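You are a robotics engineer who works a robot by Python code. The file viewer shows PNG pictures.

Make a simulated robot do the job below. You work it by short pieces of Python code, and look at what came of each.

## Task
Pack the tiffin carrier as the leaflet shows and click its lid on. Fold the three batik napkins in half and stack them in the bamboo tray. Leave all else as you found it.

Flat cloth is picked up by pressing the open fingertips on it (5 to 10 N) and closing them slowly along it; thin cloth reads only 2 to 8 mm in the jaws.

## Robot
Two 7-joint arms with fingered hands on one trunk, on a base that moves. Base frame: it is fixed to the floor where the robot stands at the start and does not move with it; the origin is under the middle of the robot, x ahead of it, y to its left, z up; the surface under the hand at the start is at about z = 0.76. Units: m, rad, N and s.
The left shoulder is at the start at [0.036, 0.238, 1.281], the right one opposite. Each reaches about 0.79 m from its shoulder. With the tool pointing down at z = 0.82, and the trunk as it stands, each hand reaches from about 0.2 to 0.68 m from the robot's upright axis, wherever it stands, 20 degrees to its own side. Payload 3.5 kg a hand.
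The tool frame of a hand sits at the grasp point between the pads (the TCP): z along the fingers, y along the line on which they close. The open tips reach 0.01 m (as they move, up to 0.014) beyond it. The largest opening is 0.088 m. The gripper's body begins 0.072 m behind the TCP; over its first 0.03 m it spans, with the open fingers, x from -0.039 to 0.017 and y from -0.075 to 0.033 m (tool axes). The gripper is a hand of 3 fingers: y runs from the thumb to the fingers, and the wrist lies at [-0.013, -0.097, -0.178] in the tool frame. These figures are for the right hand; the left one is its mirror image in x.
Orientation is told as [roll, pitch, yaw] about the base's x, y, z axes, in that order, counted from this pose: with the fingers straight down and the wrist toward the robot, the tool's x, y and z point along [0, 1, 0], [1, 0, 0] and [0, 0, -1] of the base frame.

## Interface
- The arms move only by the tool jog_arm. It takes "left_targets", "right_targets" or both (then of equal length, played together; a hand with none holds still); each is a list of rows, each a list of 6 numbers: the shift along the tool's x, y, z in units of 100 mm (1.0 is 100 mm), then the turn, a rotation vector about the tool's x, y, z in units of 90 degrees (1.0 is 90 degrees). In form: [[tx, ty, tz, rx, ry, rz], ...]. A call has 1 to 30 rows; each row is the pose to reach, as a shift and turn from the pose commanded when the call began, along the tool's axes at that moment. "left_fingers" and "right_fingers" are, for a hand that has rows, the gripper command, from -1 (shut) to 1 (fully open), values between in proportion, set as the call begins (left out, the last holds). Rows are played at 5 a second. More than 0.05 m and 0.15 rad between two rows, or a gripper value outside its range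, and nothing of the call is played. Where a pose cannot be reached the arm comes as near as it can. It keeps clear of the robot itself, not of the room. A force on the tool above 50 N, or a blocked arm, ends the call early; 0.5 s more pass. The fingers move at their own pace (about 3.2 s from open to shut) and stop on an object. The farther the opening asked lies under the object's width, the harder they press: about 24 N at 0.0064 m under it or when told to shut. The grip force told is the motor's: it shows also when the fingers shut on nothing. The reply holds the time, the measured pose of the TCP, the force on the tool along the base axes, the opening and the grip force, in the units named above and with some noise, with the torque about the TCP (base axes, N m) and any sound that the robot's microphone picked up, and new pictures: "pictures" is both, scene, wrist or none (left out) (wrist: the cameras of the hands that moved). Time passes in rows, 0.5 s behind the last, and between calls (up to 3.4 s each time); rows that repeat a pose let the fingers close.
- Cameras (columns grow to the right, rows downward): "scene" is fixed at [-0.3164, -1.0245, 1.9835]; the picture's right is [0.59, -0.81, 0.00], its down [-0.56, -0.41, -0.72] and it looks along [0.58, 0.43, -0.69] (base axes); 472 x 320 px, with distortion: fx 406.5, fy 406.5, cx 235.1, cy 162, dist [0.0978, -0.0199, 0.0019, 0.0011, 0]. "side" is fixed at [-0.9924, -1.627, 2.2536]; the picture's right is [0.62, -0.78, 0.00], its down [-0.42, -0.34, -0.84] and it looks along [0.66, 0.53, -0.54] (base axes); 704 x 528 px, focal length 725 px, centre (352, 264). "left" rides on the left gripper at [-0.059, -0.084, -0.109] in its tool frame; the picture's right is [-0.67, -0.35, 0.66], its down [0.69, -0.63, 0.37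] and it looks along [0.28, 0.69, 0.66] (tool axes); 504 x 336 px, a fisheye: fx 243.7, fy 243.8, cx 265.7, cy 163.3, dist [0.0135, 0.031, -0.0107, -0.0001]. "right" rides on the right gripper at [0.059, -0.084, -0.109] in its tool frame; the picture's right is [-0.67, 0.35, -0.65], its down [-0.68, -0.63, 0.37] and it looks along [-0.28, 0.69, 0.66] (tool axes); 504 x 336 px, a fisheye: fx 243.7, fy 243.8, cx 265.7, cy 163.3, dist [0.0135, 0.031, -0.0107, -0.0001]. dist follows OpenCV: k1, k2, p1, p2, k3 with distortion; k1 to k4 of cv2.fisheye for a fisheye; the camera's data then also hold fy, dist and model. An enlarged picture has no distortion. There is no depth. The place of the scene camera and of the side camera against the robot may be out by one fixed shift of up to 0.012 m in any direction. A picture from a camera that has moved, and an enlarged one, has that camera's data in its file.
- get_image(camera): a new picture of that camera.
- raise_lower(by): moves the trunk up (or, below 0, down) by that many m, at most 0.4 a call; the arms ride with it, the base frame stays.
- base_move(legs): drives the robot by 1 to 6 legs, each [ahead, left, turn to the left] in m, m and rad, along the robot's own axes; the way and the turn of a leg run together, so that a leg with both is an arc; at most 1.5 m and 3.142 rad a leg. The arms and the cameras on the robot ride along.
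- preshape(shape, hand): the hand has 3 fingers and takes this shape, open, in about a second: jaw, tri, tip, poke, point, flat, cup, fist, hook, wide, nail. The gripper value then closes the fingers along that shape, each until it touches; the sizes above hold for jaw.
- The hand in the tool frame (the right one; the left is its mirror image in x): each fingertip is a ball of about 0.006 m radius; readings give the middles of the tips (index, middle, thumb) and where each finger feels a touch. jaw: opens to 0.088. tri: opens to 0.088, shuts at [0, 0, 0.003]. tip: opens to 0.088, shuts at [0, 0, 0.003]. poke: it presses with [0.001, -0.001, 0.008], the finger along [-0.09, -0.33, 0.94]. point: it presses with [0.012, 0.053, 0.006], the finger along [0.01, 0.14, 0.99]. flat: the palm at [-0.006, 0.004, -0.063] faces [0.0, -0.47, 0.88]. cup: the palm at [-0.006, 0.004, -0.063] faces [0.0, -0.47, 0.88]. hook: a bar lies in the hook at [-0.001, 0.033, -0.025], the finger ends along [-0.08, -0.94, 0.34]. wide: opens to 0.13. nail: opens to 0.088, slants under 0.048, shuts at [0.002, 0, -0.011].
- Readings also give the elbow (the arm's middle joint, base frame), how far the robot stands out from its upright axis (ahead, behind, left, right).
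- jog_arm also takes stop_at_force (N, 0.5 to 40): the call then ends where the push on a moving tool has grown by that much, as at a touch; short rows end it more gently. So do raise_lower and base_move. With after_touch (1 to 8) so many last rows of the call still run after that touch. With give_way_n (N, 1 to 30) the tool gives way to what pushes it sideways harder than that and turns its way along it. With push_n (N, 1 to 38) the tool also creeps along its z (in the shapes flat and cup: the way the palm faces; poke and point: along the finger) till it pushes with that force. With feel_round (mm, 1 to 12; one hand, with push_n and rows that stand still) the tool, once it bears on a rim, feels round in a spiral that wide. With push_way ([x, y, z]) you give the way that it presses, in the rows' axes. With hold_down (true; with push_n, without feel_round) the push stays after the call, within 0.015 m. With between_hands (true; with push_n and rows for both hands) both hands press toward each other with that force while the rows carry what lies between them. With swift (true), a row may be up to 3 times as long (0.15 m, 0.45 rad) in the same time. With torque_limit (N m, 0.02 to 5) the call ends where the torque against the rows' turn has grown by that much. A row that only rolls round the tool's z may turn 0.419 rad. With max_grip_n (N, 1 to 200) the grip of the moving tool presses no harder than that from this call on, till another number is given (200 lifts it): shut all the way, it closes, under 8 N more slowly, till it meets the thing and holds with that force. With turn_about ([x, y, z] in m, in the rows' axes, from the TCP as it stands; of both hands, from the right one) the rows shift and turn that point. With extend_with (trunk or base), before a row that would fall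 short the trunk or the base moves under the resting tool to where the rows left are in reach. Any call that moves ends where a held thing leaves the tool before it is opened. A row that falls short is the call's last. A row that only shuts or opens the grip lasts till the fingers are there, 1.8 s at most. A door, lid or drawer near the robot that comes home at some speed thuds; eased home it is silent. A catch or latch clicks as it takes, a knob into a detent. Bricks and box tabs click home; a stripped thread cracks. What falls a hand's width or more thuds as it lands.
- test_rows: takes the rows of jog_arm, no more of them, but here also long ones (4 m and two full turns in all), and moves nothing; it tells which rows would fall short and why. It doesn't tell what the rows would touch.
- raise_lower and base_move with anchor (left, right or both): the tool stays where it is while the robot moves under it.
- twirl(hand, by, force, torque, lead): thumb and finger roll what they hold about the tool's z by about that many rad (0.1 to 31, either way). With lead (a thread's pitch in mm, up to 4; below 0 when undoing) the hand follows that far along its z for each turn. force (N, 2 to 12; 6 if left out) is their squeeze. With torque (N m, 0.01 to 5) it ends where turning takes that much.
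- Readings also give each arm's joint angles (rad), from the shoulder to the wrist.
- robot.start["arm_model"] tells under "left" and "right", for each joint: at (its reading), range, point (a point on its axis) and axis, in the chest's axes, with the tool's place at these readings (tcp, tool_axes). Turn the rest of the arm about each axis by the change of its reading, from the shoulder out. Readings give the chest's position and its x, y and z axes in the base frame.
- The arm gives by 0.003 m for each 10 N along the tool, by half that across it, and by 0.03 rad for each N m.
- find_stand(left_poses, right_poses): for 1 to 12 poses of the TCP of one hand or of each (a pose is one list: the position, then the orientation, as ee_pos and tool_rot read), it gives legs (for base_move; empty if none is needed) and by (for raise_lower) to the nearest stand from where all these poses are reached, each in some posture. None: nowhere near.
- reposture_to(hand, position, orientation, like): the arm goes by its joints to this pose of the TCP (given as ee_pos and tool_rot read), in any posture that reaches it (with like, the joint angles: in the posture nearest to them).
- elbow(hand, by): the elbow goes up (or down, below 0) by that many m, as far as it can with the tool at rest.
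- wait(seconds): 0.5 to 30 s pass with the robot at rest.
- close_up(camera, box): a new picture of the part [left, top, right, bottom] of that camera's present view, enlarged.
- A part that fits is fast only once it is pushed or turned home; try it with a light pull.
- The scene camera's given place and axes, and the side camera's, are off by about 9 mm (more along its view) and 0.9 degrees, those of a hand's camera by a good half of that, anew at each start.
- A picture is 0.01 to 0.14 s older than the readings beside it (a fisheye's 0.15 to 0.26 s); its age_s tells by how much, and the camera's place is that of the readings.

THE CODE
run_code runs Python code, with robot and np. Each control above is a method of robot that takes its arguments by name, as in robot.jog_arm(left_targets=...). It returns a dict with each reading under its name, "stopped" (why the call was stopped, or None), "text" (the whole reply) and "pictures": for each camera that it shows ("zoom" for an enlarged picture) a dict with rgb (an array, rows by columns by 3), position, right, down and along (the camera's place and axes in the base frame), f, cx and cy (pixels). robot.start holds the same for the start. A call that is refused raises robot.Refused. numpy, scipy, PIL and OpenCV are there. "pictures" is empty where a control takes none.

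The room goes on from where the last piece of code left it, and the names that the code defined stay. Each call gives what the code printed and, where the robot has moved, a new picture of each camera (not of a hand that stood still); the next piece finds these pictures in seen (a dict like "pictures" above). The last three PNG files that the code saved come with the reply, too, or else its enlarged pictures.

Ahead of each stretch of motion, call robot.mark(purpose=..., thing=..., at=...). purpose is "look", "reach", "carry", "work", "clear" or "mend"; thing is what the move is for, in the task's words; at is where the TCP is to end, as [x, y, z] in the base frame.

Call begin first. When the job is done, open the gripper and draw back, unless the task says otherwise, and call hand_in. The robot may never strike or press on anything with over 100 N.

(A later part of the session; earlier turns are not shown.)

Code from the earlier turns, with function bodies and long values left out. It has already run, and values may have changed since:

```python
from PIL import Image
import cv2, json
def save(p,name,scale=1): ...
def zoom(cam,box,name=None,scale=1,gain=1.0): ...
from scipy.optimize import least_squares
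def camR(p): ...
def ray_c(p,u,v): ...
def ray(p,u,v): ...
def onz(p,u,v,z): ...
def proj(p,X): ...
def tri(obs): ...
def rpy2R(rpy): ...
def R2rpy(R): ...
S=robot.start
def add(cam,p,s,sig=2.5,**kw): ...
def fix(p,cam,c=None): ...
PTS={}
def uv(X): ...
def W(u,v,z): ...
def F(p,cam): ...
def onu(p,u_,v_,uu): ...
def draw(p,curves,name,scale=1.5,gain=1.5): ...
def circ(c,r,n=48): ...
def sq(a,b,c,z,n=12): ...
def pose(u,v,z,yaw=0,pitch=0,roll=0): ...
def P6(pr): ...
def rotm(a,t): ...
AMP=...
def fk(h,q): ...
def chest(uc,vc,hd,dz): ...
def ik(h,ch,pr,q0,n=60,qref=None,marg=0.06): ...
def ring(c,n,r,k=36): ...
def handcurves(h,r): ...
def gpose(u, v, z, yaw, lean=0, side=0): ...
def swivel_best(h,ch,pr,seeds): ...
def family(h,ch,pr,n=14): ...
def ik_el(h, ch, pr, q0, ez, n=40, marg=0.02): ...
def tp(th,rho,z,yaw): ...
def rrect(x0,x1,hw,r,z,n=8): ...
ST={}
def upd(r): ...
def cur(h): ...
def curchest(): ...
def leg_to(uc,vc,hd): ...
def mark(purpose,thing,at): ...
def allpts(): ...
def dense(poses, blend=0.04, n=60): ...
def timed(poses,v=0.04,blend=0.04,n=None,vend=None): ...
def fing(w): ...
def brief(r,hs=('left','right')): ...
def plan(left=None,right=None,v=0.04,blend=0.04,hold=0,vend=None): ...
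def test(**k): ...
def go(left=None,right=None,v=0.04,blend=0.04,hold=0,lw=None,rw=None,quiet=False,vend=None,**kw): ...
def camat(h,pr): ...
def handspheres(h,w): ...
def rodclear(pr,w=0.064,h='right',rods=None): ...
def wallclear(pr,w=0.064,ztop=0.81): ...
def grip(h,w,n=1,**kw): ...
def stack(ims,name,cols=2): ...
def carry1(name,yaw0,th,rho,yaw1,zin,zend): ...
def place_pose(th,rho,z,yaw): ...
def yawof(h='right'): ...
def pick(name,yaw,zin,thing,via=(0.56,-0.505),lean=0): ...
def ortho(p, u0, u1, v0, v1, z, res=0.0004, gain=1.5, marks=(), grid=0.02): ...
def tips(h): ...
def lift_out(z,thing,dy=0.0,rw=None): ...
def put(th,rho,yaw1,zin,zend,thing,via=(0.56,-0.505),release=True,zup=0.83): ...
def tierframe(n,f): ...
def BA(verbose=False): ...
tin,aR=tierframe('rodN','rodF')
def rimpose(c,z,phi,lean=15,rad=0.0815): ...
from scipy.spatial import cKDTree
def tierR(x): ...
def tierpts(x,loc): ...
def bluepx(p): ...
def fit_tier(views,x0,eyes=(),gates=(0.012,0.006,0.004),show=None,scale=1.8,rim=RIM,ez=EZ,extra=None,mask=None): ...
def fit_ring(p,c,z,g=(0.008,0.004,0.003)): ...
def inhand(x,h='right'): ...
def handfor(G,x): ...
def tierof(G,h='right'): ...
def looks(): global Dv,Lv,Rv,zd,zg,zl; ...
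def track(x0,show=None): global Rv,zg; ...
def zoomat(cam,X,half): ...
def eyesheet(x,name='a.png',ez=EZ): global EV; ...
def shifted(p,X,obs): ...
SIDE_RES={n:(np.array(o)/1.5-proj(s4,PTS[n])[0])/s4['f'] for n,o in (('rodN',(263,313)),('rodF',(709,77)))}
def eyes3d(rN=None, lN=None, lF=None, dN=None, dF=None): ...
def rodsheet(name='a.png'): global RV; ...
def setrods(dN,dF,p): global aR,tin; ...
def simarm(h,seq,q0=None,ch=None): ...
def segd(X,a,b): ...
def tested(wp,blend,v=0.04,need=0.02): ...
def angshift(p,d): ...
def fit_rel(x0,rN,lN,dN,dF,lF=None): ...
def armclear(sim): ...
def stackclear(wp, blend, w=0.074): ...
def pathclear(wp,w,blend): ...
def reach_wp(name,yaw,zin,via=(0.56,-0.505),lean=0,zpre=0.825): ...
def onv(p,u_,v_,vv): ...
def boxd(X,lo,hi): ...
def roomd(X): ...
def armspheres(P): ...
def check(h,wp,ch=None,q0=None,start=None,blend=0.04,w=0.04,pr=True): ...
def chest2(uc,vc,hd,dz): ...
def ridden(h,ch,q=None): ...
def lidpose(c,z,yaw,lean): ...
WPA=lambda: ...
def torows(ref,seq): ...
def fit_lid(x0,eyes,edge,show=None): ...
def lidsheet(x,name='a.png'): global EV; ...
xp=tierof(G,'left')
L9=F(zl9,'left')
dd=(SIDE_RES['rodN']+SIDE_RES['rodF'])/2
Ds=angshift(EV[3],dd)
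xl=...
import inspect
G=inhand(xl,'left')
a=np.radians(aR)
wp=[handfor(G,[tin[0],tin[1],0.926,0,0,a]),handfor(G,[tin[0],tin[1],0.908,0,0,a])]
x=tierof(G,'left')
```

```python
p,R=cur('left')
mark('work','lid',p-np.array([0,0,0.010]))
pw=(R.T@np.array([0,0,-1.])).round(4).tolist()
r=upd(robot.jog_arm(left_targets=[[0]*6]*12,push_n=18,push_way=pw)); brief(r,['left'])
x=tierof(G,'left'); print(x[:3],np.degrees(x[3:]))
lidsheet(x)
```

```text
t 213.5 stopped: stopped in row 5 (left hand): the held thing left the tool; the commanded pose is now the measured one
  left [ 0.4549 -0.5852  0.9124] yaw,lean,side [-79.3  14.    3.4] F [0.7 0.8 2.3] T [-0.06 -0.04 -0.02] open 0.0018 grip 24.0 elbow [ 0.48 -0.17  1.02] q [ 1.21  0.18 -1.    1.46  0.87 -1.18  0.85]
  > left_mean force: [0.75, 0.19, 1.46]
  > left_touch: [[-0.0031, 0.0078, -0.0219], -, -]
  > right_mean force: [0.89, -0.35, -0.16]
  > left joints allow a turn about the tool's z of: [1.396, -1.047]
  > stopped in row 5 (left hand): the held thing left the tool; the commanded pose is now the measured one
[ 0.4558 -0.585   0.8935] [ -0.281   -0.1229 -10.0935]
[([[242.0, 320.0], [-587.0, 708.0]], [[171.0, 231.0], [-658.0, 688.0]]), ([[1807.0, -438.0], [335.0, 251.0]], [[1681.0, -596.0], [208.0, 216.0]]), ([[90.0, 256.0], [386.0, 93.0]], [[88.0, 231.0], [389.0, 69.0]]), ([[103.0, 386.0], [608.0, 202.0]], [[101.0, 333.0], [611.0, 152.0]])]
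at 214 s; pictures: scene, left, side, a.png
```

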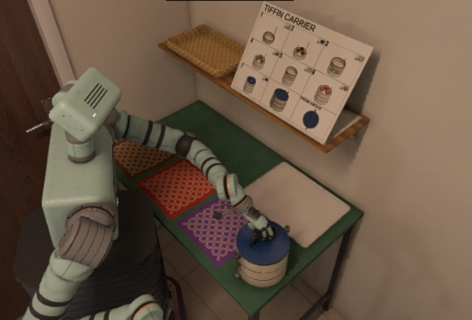

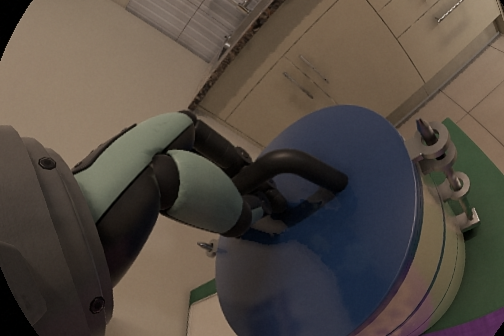

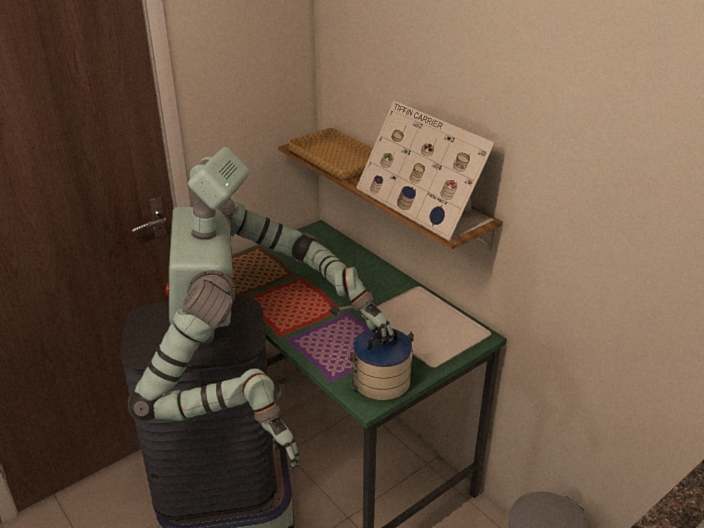

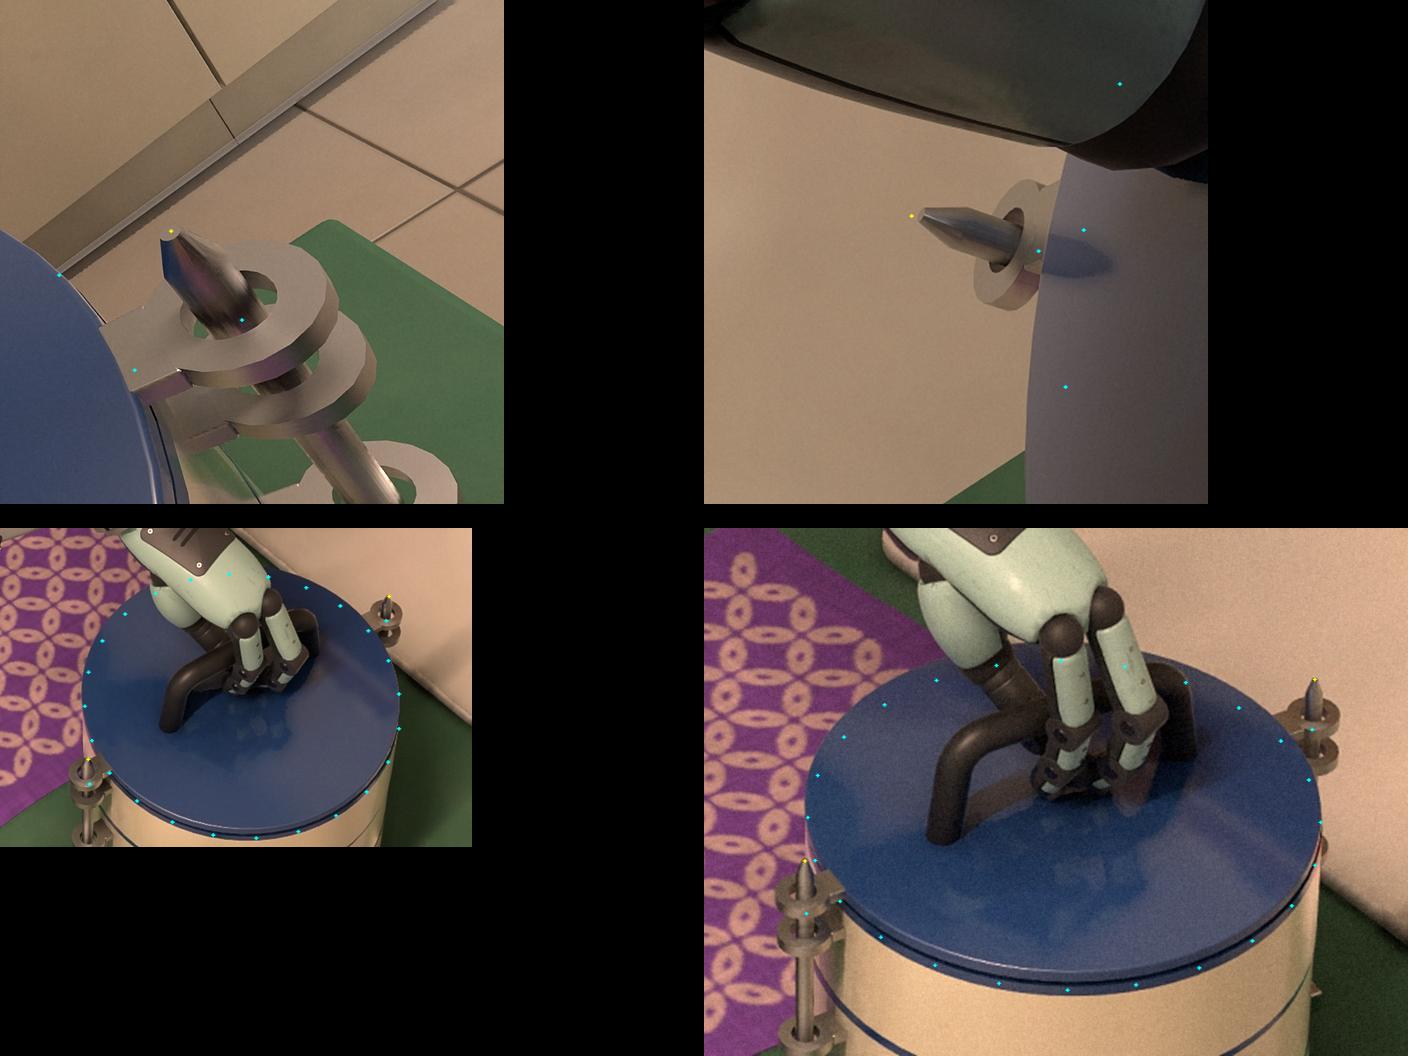

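```python
p,R=cur('left')
mark('work','lid',p-np.array([0,0,0.006]))
pw=(R.T@np.array([0,0,-1.])).round(4).tolist()
r=upd(robot.jog_arm(left_targets=[[0]*6]*10,push_n=26,push_way=pw)); brief(r,['left'])
lidsheet(np.array([tin[0],tin[1],0.899,0,0,a]))
```

```text
t 214.7 stopped: stopped in row 4 (left hand): the held thing left the tool; the commanded pose is now the measured one
  left [ 0.4556 -0.5863  0.9112] yaw,lean,side [-79.4  14.4   3.6] F [0.3 0.9 2.3] T [-0.09  0.17 -0.04] open 0.0017 grip 23.7 elbow [ 0.48 -0.17  1.02] q [ 1.2   0.18 -0.99  1.45  0.86 -1.16  0.84]
  > left_mean force: [2.18, -1.02, 12.31]
  > left_touch: [[-0.003, 0.0068, -0.0208], -, [0.0005, -0.0016, -0.0241]]
  > right_mean force: [0.52, 0.09, -0.39]
  > left joints allow a turn about the tool's z of: [1.396, -1.047]
  > heard: snap
  > stopped in row 4 (left hand): the held thing left the tool; the commanded pose is now the measured one
[([[236.0, 317.0], [-602.0, 726.0]], [[181.0, 241.0], [-654.0, 708.0]]), ([[1800.0, -473.0], [317.0, 251.0]], [[1703.0, -607.0], [223.0, 220.0]]), ([[89.0, 253.0], [387.0, 92.0]], [[89.0, 237.0], [389.0, 75.0]]), ([[102.0, 378.0], [608.0, 196.0]], [[101.0, 342.0], [611.0, 160.0]])]
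at 215 s; pictures: scene, side, a.png
```

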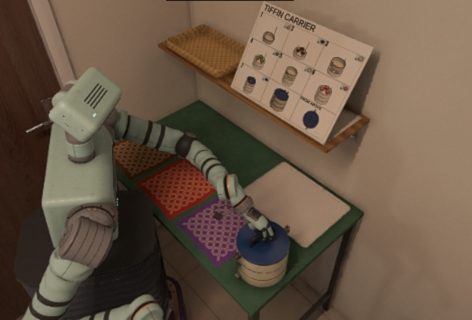

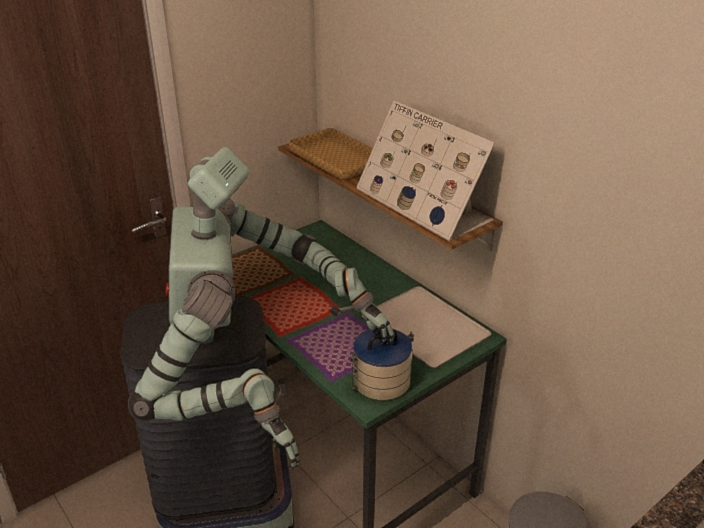

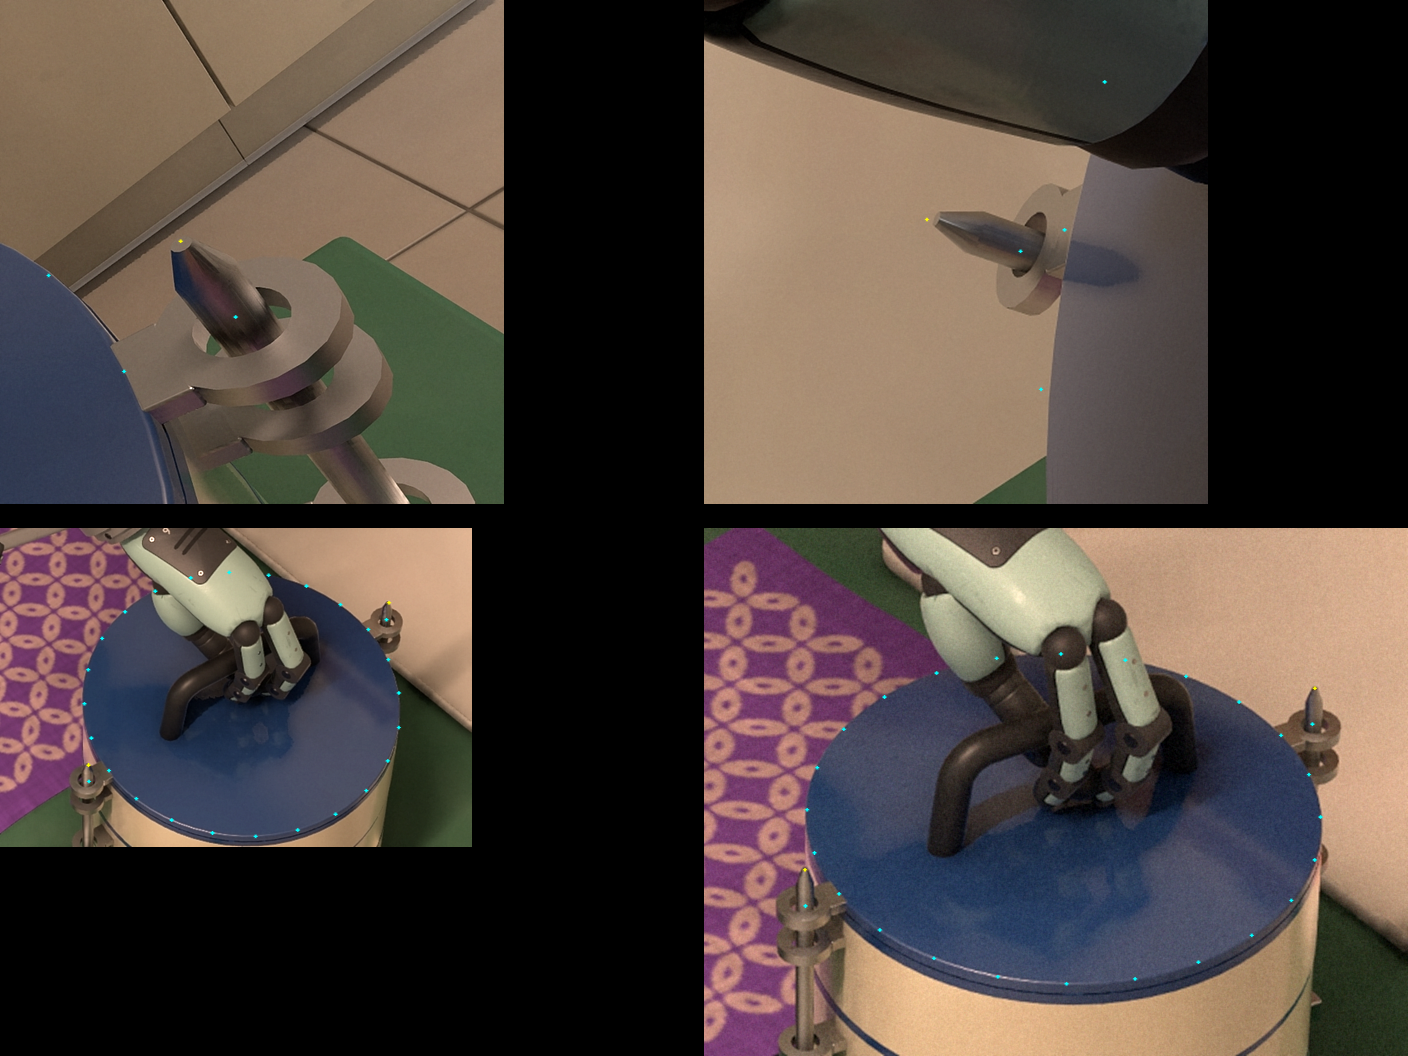

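```python
p1=zoom('side',[350,90,500,245],'a.png')
p2=zoom('side',[335,310,435,400],'b.png')
```

```text
at 215 s; pictures: a.png, b.png
```

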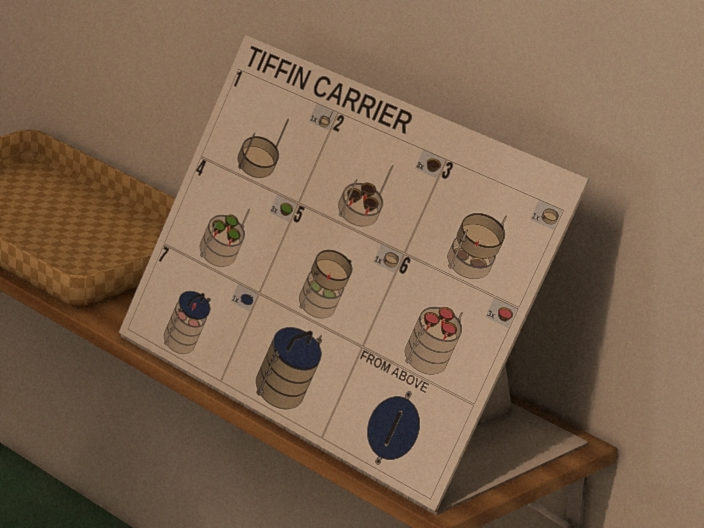

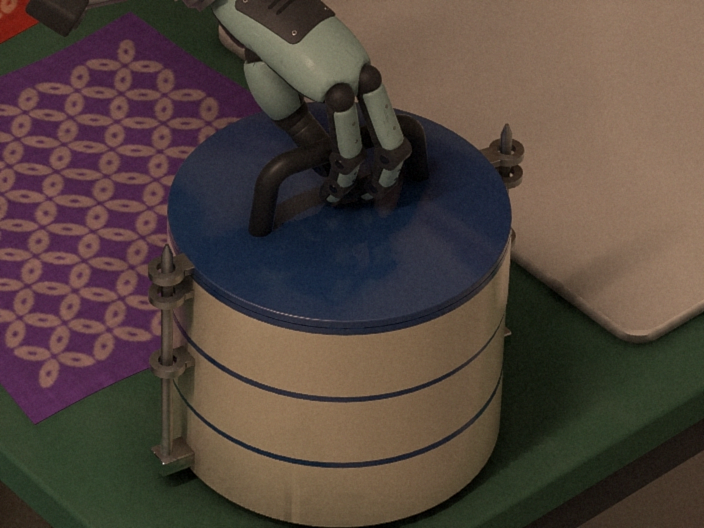

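```python
p,R=cur('left')
tgt=W(0.4555,-0.5850,0.9225)
mark('work','lid',tgt)
r=go(left=[(tgt,R)],v=0.003,blend=0.001,vend=0.002,hold=2,stop_at_force=6)
p2=zoom('side',[335,310,435,400],'b.png',gain=1.5)
```

```text
t 216.0 stopped: stopped in row 4 (left hand): the force on the tool changed by as much as was asked; the commanded pose now lies on the row's line, as far along as the tool got
  left [ 0.4559 -0.5858  0.9136] yaw,lean,side [-79.4  14.4   3.5] F [ 1.3  1.1 -3.2] T [ 0.    0.04 -0.05] open 0.0008 grip 24.4 elbow [ 0.48 -0.17  1.02] q [ 1.2   0.18 -0.99  1.46  0.86 -1.18  0.85]
  > left_touch: [[-0.003, 0.0068, -0.0205], -, [-0.0002, -0.0032, -0.0212]]
  > left joints allow a turn about the tool's z of: [1.571, -1.047]
  > stopped in row 4 (left hand): the force on the tool changed by as much as was asked; the commanded pose now lies on the row's line, as far along as the tool got
at 216 s; pictures: scene, side, b.png
```

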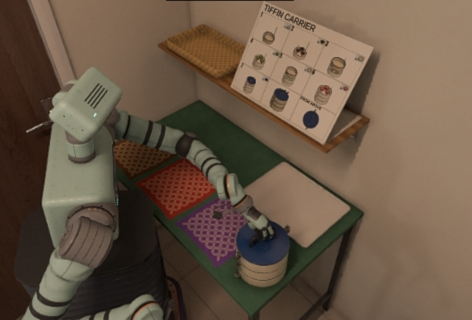

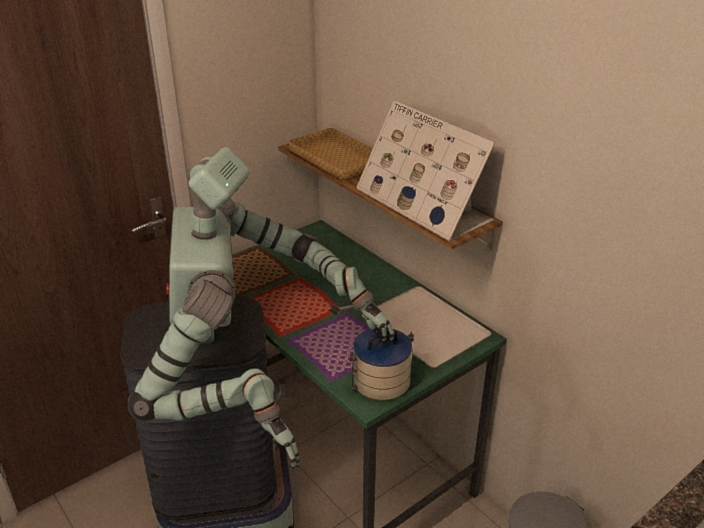

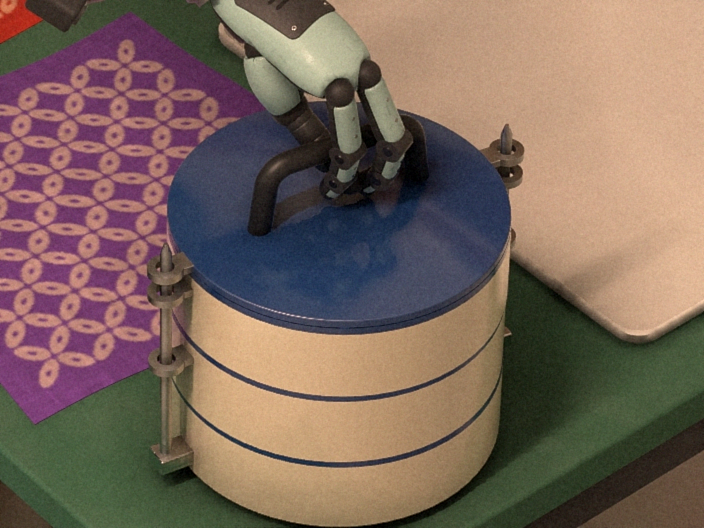

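```python
print({k:uv(v).round(4).tolist() for k,v in PTS.items() if k[:3] in ('pur','red') or k[:2]=='br' or 'tray' in k.lower() or 'bam' in k.lower()})
print(list(PTS.keys()))
```

```text
{'brA': [0.5889, 0.2988, 0.7608], 'brB': [0.5857, 0.0518, 0.7607], 'brC': [0.3373, 0.0599, 0.7611], 'brD': [0.3402, 0.3047, 0.7612], 'purA': [0.5893, -0.25, 0.7616], 'purB': [0.5868, -0.4983, 0.7615], 'purC': [0.3355, -0.4909, 0.7611], 'purD': [0.3409, -0.2448, 0.7604], 'redA': [0.5903, 0.0256, 0.7605], 'redB': [0.5855, -0.2242, 0.7615], 'redC': [0.3357, -0.2174, 0.7614], 'redD': [0.3403, 0.0312, 0.7611]}
['B1', 'B2', 'B3', 'G1', 'G2', 'G3', 'Li', 'Lm', 'Lt', 'P1', 'P2', 'P3', 'Ri', 'Rm', 'Rt', 'brA', 'brB', 'brC', 'brD', 'eAf', 'eAn', 'eBf', 'eBn', 'lidF', 'lidN', 'purA', 'purB', 'purC', 'purD', 'redA', 'redB', 'redC', 'redD', 'rodF', 'rodN', 'shFL', 'tFL', 'tFR', 'rodNb']
at 216 s; pictures: none, as the robot has not moved
```

```python
TS=F(zoom('side',[272,112,392,202]),'side'); TC=F(zoom('scene',[150,15,260,90]),'scene')
def big(p,s,g=1.7): return cv2.resize(np.clip(p['rgb']*g,0,255).astype(np.uint8),None,fx=s,fy=s,interpolation=cv2.INTER_CUBIC)
Image.fromarray(big(TS,2)).save('a.png'); Image.fromarray(big(TC,3)).save('b.png')
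print(TS['rgb'].shape,TC['rgb'].shape)
```

```text
(528, 704, 3) (319, 472, 3)
at 216 s; pictures: a.png, b.png
```

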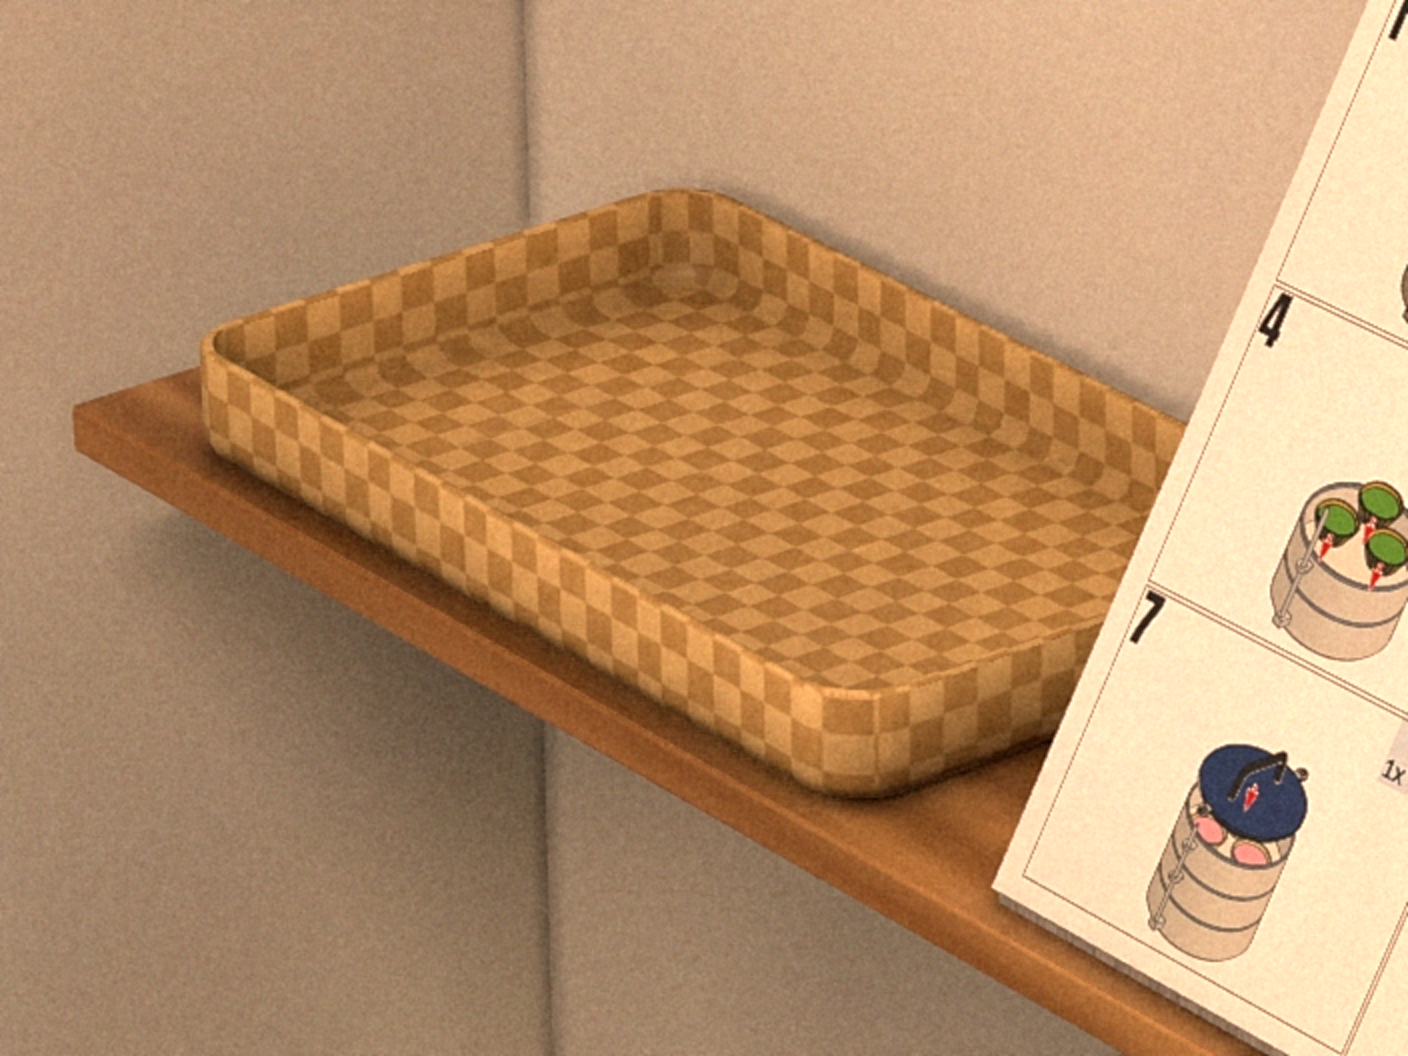

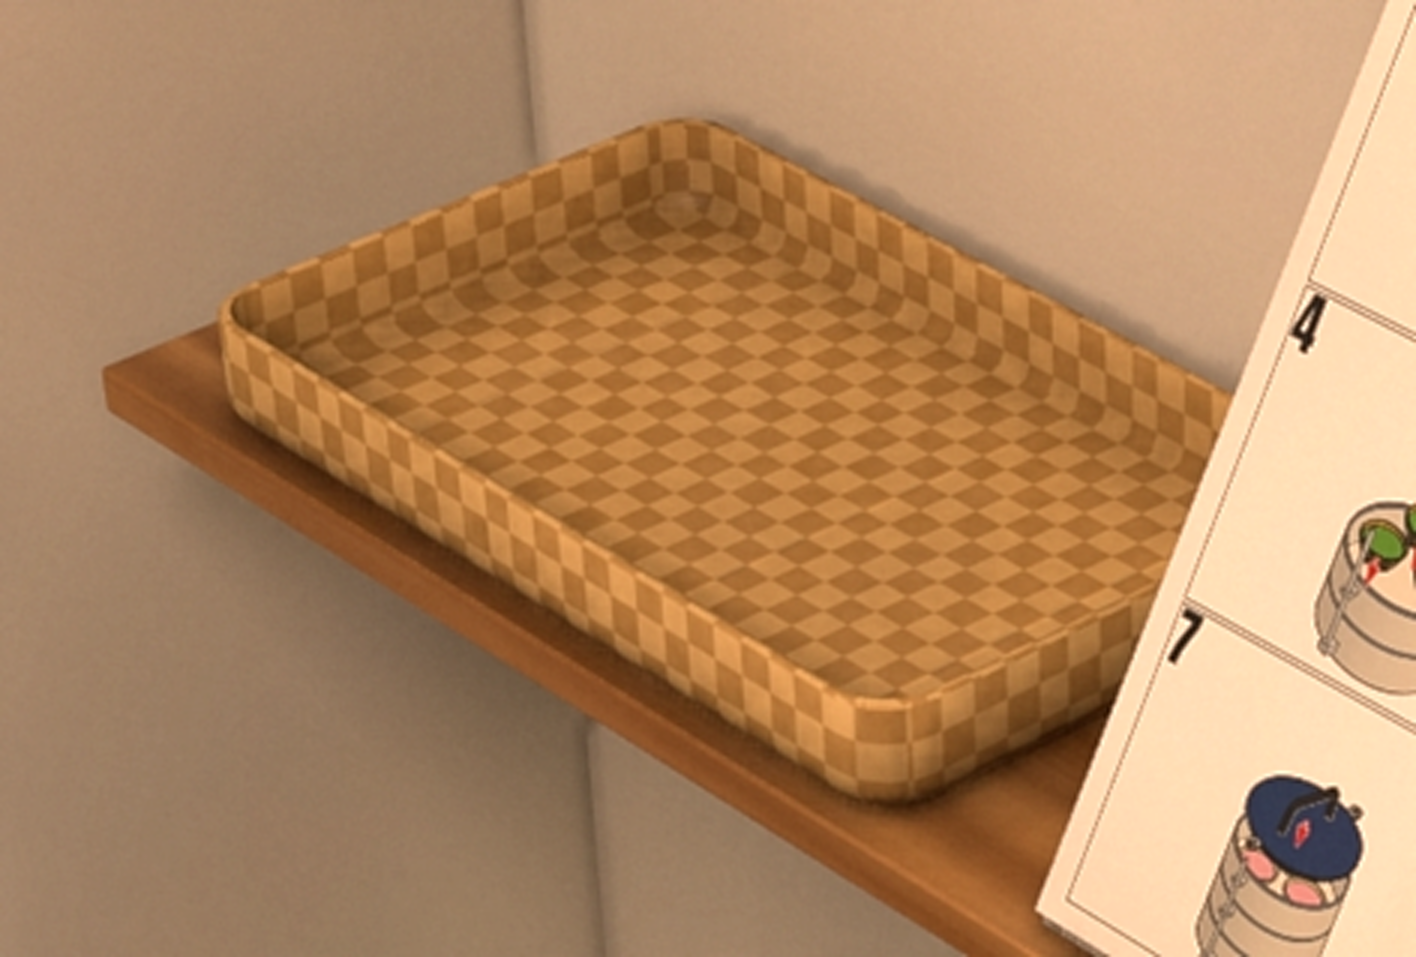

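```python
def rrect(uc,vc,a,b,r,z,yaw=0,n=400):
    pts=[]
    for (su,sv,a0) in ((1,1,0),(-1,1,90),(-1,-1,180),(1,-1,270)):
        for t in np.radians(np.linspace(a0,a0+90,20)): pts.append((su*(a-r)+r*np.cos(t),sv*(b-r)+r*np.sin(t)))
    pts=np.array(pts+[pts[0]]); s=np.concatenate([[0],np.cumsum(np.linalg.norm(np.diff(pts,axis=0),axis=1))])
    ss=np.linspace(0,s[-1],n,endpoint=False); P=np.c_[np.interp(ss,s,pts[:,0]),np.interp(ss,s,pts[:,1])]
    c,sn=np.cos(yaw),np.sin(yaw); P=P@np.array([[c,sn],[-sn,c]])
    return np.array([W(uc+x,vc+y,z) for x,y in P])
rimS=np.array([(205,345),(220,328),(300,302),(400,268),(500,238),(600,207),(680,190),(720,198),(800,236),(900,285),(1000,333),(1100,383),(1180,423),(240,377),(400,462),(500,514),(600,570),(700,623),(800,680),(850,693),(900,688),(1000,655),(1100,622)])/2
rimC=np.array([(224,312),(240,293),(300,266),(400,224),(500,184),(600,143),(685,120),(730,131),(800,168),(900,220),(1000,273),(1100,328),(1200,383),(260,345),(400,428),(500,487),(600,547),(700,608),(800,672),(880,702),(930,697),(1000,665),(1100,617)])/3
def edge_res(p,X,b):
    c=proj(p,X); i=cKDTree(c).query(b)[1]; t=c[(i+1)%len(c)]-c[i-1]; t/=np.linalg.norm(t,axis=1)[:,None]; d=b-c[i]
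    return (d[:,0]*t[:,1]-d[:,1]*t[:,0])*((X-p['position'])@p['along'])[i]/p['f']
for zf in (None,1.185,1.195,1.205):
    def res(x):
        X=rrect(x[0],x[1],x[2],x[3],x[4],x[5] if zf is None else zf,x[6],1500)
        return np.concatenate([edge_res(TS,X,rimS),edge_res(TC,X,rimC)])*1000
    s=least_squares(res,[0.795,0.057,0.095,0.157,0.025,1.197,0],x_scale=.01); x=s.x
    print(zf,x.round(4),'rms mm',np.sqrt((s.fun**2).mean()).round(2),'u',x[0]-x[2],x[0]+x[2],'v',x[1]-x[3],x[1]+x[3])
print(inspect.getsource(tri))
print(uv(PTS['shFL']))
for z in (1.155,1.16,1.165): print(z,uv(onz(TS,[75/2,407/2],z)),uv(onz(TC,[104/3,371/3],z)))
```

```text
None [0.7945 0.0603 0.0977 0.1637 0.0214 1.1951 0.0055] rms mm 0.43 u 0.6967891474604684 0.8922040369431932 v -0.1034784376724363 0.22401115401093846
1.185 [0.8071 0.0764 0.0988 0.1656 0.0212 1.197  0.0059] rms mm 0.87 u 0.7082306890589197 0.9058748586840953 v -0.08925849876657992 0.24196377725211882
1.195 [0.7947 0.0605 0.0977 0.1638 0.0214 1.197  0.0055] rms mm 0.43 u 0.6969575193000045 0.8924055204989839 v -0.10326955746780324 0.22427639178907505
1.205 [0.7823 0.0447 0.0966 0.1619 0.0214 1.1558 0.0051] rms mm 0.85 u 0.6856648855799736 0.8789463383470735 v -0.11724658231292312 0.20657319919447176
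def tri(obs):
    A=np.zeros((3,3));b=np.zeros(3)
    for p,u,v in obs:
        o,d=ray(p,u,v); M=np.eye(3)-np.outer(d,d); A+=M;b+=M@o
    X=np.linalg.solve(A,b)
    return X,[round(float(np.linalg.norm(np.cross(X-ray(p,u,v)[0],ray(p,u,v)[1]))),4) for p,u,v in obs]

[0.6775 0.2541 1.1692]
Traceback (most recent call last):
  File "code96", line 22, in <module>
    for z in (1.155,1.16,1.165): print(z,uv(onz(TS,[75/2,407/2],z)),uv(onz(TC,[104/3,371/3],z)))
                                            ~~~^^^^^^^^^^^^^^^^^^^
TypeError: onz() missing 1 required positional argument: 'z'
at 216 s; pictures: none, as the robot has not moved
```

```python
NAP={k:np.array([uv(PTS[k+c]) for c in 'ABCD']) for k in ('pur','red','br')}
def cline(k):
    A,B,C,D=NAP[k]; l=(A+D)/2; r_=(B+C)/2; return (l+r_)/2,(l-r_)/np.linalg.norm(l-r_)
for k in NAP: print(k,cline(k))
c,d=cline('pur')
pl=c+d*0.095; pr_=c-d*0.078
p,R=cur('left')
wl=[(p-R[:,2]*0.055,R),gpose(0.46,-0.50,1.0,-60,12,2),gpose(0.463,-0.33,0.93,-15,4),gpose(pl[0],pl[1],0.82,-1.3),gpose(pl[0],pl[1],0.772,-1.3)]
wr=[gpose(0.14,-0.60,0.86,-65),gpose(0.28,-0.46,0.88,-25),gpose(0.44,-0.445,0.84,-1.3),gpose(pr_[0],pr_[1],0.81,-1.3),gpose(pr_[0],pr_[1],0.772,-1.3)]
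print(uv(cur('right')[0]))
ql=check('left',wl)[0]; qr=check('right',wr)[0]
print(AMP['left']['lo'],AMP['left']['hi'],AMP['right']['lo'],AMP['right']['hi'])
def rowsof(h,wp): return torows(cur(h),wp)
print(robot.test_rows(left_targets=rowsof('left',wl),right_targets=rowsof('right',wr))['text'])
```

```text
pur (array([ 0.4631, -0.371 ,  0.7611]), array([ 0.016 ,  0.9999, -0.001 ]))
red (array([ 0.4629, -0.0962,  0.7611]), array([ 0.019 ,  0.9998, -0.0028]))
br (array([0.463 , 0.1788, 0.7609]), array([0.0123, 0.9999, 0.0005]))
[ 0.0553 -0.6644  0.7894]
left arm {} hand {'table': 0.002, 'tiffin': -0.007} err 0.0045 margin 0.01(j6) |q6|min 1.19 q [ 0.83  0.6  -1.31  2.1   1.14 -2.41  2.88] elbow [ 0.49 -0.    0.96]
right arm {'tiffin': 0.015} hand {'table': 0.002, 'tiffin': -0.001} err 0.1011 margin 0.01(j4) |q6|min 1.58 q [ 0.38  0.18 -0.49  1.85  0.64 -1.58  0.65] elbow [ 0.09 -0.5   0.87]
[-1.1519 -0.4014 -2.5656  0.0349 -2.8623 -2.8623 -3.002 ] [2.9671 2.5656 2.5656 2.5133 2.8623 2.8623 3.002 ] [-1.1519 -0.4014 -2.5656  0.0349 -2.8623 -2.8623 -3.002 ] [2.9671 2.5656 2.5656 2.5133 2.8623 2.8623 3.002 ]
right hand would fall short: row 1, 2, 3, 4 (row 1: joint 4 at its end (1 is at the shoulder); short by 0.117 m and 0.401 rad; another posture of the arm reaches the last pose; with extend_with the robot looks for a place from which the rows are in reach)
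left fingertips at the last pose, as now bent (base frame): [[0.392, -0.37, 0.773], [0.405, -0.358, 0.769], [0.401, -0.364, 0.774]]
right fingertips at the last pose, as now bent (base frame): [[0.399, -0.539, 0.769], [0.395, -0.553, 0.77], [0.319, -0.525, 0.77]]
at 216 s; pictures: scene, side
```

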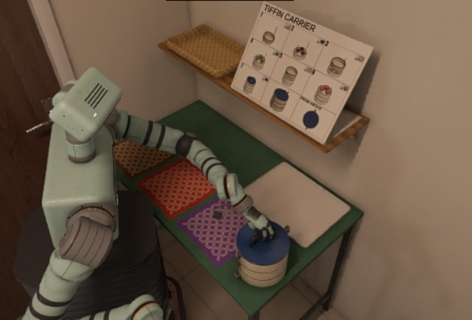

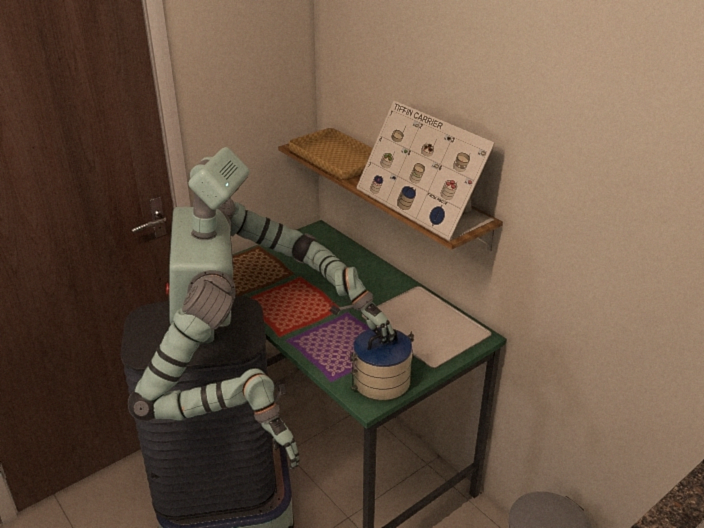

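```python
print({k:v for k,v in ST.items() if 'right_' not in k and k not in ('arm_model',)})
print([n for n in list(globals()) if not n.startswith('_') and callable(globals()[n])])
print(S['left_joint angles'],S['right_joint angles'])
for h in ('left','right'):
    x,R,P,A=fk(h,S[h+'_joint angles']); print(h,P.round(3),x)
```

```text
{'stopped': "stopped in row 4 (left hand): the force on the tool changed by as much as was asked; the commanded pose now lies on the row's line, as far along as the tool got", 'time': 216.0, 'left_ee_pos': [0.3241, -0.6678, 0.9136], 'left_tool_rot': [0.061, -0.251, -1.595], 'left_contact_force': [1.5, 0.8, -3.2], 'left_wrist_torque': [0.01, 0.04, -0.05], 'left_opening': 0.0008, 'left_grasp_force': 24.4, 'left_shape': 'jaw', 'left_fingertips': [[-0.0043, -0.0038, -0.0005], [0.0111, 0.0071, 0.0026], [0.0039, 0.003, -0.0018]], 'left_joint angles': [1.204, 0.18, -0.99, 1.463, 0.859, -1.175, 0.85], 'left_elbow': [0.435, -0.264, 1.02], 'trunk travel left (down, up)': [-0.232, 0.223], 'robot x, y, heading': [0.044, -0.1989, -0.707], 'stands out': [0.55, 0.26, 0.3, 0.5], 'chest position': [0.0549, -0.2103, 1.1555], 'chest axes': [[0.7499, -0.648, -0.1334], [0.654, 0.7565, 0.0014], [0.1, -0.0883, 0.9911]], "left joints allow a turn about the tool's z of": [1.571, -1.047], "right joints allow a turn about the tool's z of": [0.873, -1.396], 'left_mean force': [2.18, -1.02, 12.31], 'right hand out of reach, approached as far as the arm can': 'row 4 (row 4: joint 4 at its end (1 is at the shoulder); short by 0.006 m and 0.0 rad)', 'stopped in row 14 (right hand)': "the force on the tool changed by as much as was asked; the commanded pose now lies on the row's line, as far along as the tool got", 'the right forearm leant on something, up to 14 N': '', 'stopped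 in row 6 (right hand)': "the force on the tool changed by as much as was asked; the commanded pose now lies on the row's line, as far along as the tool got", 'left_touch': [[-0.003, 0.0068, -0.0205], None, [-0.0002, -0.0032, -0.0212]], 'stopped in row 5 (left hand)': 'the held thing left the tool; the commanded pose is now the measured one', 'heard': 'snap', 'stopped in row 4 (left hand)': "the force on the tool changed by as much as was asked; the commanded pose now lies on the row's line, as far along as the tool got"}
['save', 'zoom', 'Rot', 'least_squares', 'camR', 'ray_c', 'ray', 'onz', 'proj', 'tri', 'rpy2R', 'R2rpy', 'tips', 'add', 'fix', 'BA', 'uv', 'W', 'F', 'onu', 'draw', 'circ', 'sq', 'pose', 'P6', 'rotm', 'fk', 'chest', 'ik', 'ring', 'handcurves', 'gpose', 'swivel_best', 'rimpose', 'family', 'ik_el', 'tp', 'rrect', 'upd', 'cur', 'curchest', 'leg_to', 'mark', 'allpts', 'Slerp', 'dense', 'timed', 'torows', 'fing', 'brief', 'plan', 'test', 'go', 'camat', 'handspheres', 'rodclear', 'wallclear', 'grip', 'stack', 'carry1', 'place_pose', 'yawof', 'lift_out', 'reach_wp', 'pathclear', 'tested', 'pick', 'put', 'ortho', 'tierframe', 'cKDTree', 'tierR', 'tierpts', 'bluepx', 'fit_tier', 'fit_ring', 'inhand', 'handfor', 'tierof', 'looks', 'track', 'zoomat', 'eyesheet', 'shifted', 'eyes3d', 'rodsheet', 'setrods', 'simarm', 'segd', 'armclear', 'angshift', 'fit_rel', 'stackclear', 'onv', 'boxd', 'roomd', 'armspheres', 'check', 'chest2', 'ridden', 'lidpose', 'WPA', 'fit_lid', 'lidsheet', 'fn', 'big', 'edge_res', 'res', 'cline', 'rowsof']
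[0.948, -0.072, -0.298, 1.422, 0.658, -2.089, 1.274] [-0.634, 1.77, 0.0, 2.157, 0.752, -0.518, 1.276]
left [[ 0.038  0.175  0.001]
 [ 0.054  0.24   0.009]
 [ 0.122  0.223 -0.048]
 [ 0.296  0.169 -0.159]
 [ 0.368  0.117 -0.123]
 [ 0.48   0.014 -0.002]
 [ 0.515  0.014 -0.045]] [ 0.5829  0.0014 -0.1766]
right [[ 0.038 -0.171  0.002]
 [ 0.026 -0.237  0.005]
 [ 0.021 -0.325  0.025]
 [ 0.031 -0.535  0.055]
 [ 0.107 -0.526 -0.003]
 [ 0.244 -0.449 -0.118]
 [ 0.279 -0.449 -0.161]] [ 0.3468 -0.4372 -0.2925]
at 216 s; pictures: none, as the robot has not moved
```

```python
def manifold(h,ch,pr,q0,step=0.12,nmax=22):
    m=AMP[h]; q,ep,er,P=ik(h,ch,pr,q0,60,marg=0.02)
    if ep>0.001 or er>0.01: return []
    out=[]
    for sg in (1,-1):
        qq=q.copy(); prev=None
        for i in range(nmax):
            x,Rx,Pc,A=fk(h,qq); J=np.vstack([np.cross(A,x-Pc).T,0.25*A.T]); n=np.linalg.svd(J)[2][-1]
            if prev is None: n=n*sg*np.sign(n[2]+1e-9)
            elif n@prev<0: n=-n
            prev=n
            if not(sg==-1 and i==0):
                Pw=Pc@ch[1].T+ch[0]; s=armspheres(Pw); cl=min(float((d-s[:,3]).min()) for d in roomd(s[:,:3]).values())
                out.append((sg*i,qq.copy(),uv(Pw[3]),float(np.minimum(qq-m['lo'],m['hi']-qq).min()),cl))
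            qq,ep,er,_=ik(h,ch,pr,qq+step*n,5,marg=0.02)
            if ep>0.001 or er>0.01: break
    return sorted(out,key=lambda t:t[0])
QS={'left':np.array([0.5,0.2,-0.4,1.7,0.6,-1.6,0.9]),'right':np.array([0.5,0.2,-0.4,1.7,0.6,-1.6,0.9])}
def best(h,ch,pr):
    M=manifold(h,ch,pr,QS[h])
    if not M: return -1,None
    sc=[min(t[3]/0.25,t[4]/0.03,(t[1][3]-0.03)/0.5,1.5) for t in M]; i=int(np.argmax(sc)); return round(sc[i],2),M[i]
def pinch(k,hl=0.085,hr=0.085,z=0.77):
    c,d=cline(k); y=-np.degrees(np.arcsin(d[0]))
    return gpose(*(c+d*hl)[:2],z,y),gpose(*(c-d*hr)[:2],z,y)
TV=0.06
POS={'red':pinch('red'),'br':pinch('br',0.078,0.092),'hi':(gpose(0.85,TV+.085,1.29,0,30),gpose(0.85,TV-.085,1.29,0,30)),'end':(gpose(0.755,TV+.085,1.185,0,15),gpose(0.755,TV-.085,1.185,0,15)),'pur':pinch('pur',0.092,0.078)}
import time; t0=time.time()
for vc,hd,uc in ((-0.02,0,0.115),(-0.06,0,0.115),(-0.10,0,0.115),(-0.06,12,0.10),(-0.12,15,0.10),(-0.2,0,0.115),(-0.3,0,0.115),(-0.185,-28.6,0.0844)):
  for dz in (-0.05,0,0.05):
    ch=chest2(uc,vc,hd,dz)
    print(vc,hd,dz,{k:[best(h,ch,pr)[0] for h,pr in zip(('left','right'),v)] for k,v in POS.items() if (k=='pur')==(vc<-0.15)})
print(time.time()-t0)
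```

```text
-0.02 0 -0.05 {'red': [1.5, 1.5], 'br': [0.41, 1.5], 'hi': [1.5, np.float64(1.32)], 'end': [1.5, 1.5]}
-0.02 0 0 {'red': [1.5, 1.5], 'br': [0.41, 1.44], 'hi': [1.5, np.float64(1.22)], 'end': [1.5, 1.5]}
-0.02 0 0.05 {'red': [1.5, 1.5], 'br': [0.41, 1.0], 'hi': [1.5, np.float64(1.31)], 'end': [1.5, 1.5]}
-0.06 0 -0.05 {'red': [1.5, 1.5], 'br': [0.41, 1.17], 'hi': [1.5, np.float64(0.65)], 'end': [1.5, 1.5]}
-0.06 0 0 {'red': [1.5, 1.5], 'br': [0.41, 0.82], 'hi': [1.5, -1], 'end': [1.5, 1.5]}
-0.06 0 0.05 {'red': [1.5, 1.5], 'br': [0.41, -1], 'hi': [1.5, np.float64(0.62)], 'end': [1.5, 1.5]}
-0.1 0 -0.05 {'red': [1.5, 1.5], 'br': [0.41, -1], 'hi': [1.5, -1], 'end': [1.5, 1.5]}
-0.1 0 0 {'red': [1.5, 1.5], 'br': [0.41, -1], 'hi': [1.5, -1], 'end': [1.5, 1.5]}
-0.1 0 0.05 {'red': [1.5, 1.5], 'br': [0.41, -1], 'hi': [1.5, -1], 'end': [1.5, 1.5]}
-0.06 12 -0.05 {'red': [1.5, 1.5], 'br': [0.41, 1.5], 'hi': [-1, 1.5], 'end': [1.5, 1.5]}
-0.06 12 0 {'red': [1.5, 1.5], 'br': [0.41, 1.5], 'hi': [-1, 1.5], 'end': [1.5, 1.5]}
-0.06 12 0.05 {'red': [1.5, 1.5], 'br': [0.41, 1.12], 'hi': [-1, 1.5], 'end': [1.5, 1.5]}
-0.12 15 -0.05 {'red': [1.5, 1.5], 'br': [0.41, 1.36], 'hi': [-1, np.float64(1.37)], 'end': [1.5, 1.5]}
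-0.12 15 0 {'red': [1.5, 1.5], 'br': [0.41, 0.87], 'hi': [-1, np.float64(1.26)], 'end': [1.5, 1.5]}
-0.12 15 0.05 {'red': [1.5, 1.5], 'br': [0.41, -1], 'hi': [-1, np.float64(1.35)], 'end': [1.5, 1.5]}
-0.2 0 -0.05 {'pur': [1.5, 0.44]}
-0.2 0 0 {'pur': [1.5, 0.44]}
-0.2 0 0.05 {'pur': [1.42, 0.44]}
-0.3 0 -0.05 {'pur': [1.5, 0.44]}
-0.3 0 0 {'pur': [1.5, 0.44]}
-0.3 0 0.05 {'pur': [1.5, 0.44]}
-0.185 -28.6 -0.05 {'pur': [1.5, 0.44]}
-0.185 -28.6 0 {'pur': [1.5, 0.44]}
-0.185 -28.6 0.05 {'pur': [1.5, 0.44]}
11.048819780349731
at 216 s; pictures: none, as the robot has not moved
```

```python
p,R=cur('left')
mark('clear','lid',p-R[:,2]*0.024+np.array([0,0,0.117]))
rows=[[0,0,-z*10,0,0,0] for z in (0,0,0.002,0.005,0.009,0.015,0.024)]
r=upd(robot.jog_arm(left_targets=rows,left_fingers=fing(0.04))); brief(r,['left'])
if not r['stopped'] and not any(r.get('left_touch') or []):
    r=upd(robot.raise_lower(by=0.117)); brief(r)
    print(r['chest position'],r['trunk travel left (down, up)'])
```

```text
t 219.3 stopped: None
  left [ 0.4531 -0.5806  0.9374] yaw,lean,side [-79.4  14.4   3.5] F [ 0.5  0.5 -0.4] T [-0.09  0.02 -0.19] open 0.0426 grip 0.0 elbow [ 0.49 -0.17  1.03] q [ 1.23  0.2  -0.96  1.52  0.91 -1.25  0.88]
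  > left joints allow a turn about the tool's z of: [1.571, -1.047]
t 221.3 stopped: None
  left [ 0.4532 -0.5805  1.0535] yaw,lean,side [-79.4  14.    3.4] F [ 0.7  1.3 -0.4] T [-0.1  -0.02 -0.08] open 0.0413 grip 0.0 elbow [ 0.44 -0.16  1.14] q [ 1.08  0.08 -0.83  1.36  0.89 -1.22  0.66]
  right [ 0.0548 -0.6646  0.9056] yaw,lean,side [-89.9  -0.    0.1] F [ 0.2 -0.3  0.1] T [ 0.01 -0.01  0.16] open 0.0694 grip 0.0 elbow [-0.19 -0.4   1.02] q [-0.56  0.28  0.24  2.42  0.47 -1.8   1.49]
[0.031, -0.1899, 1.274] [-0.349, 0.106]
at 221 s; pictures: scene, right, left, side
```

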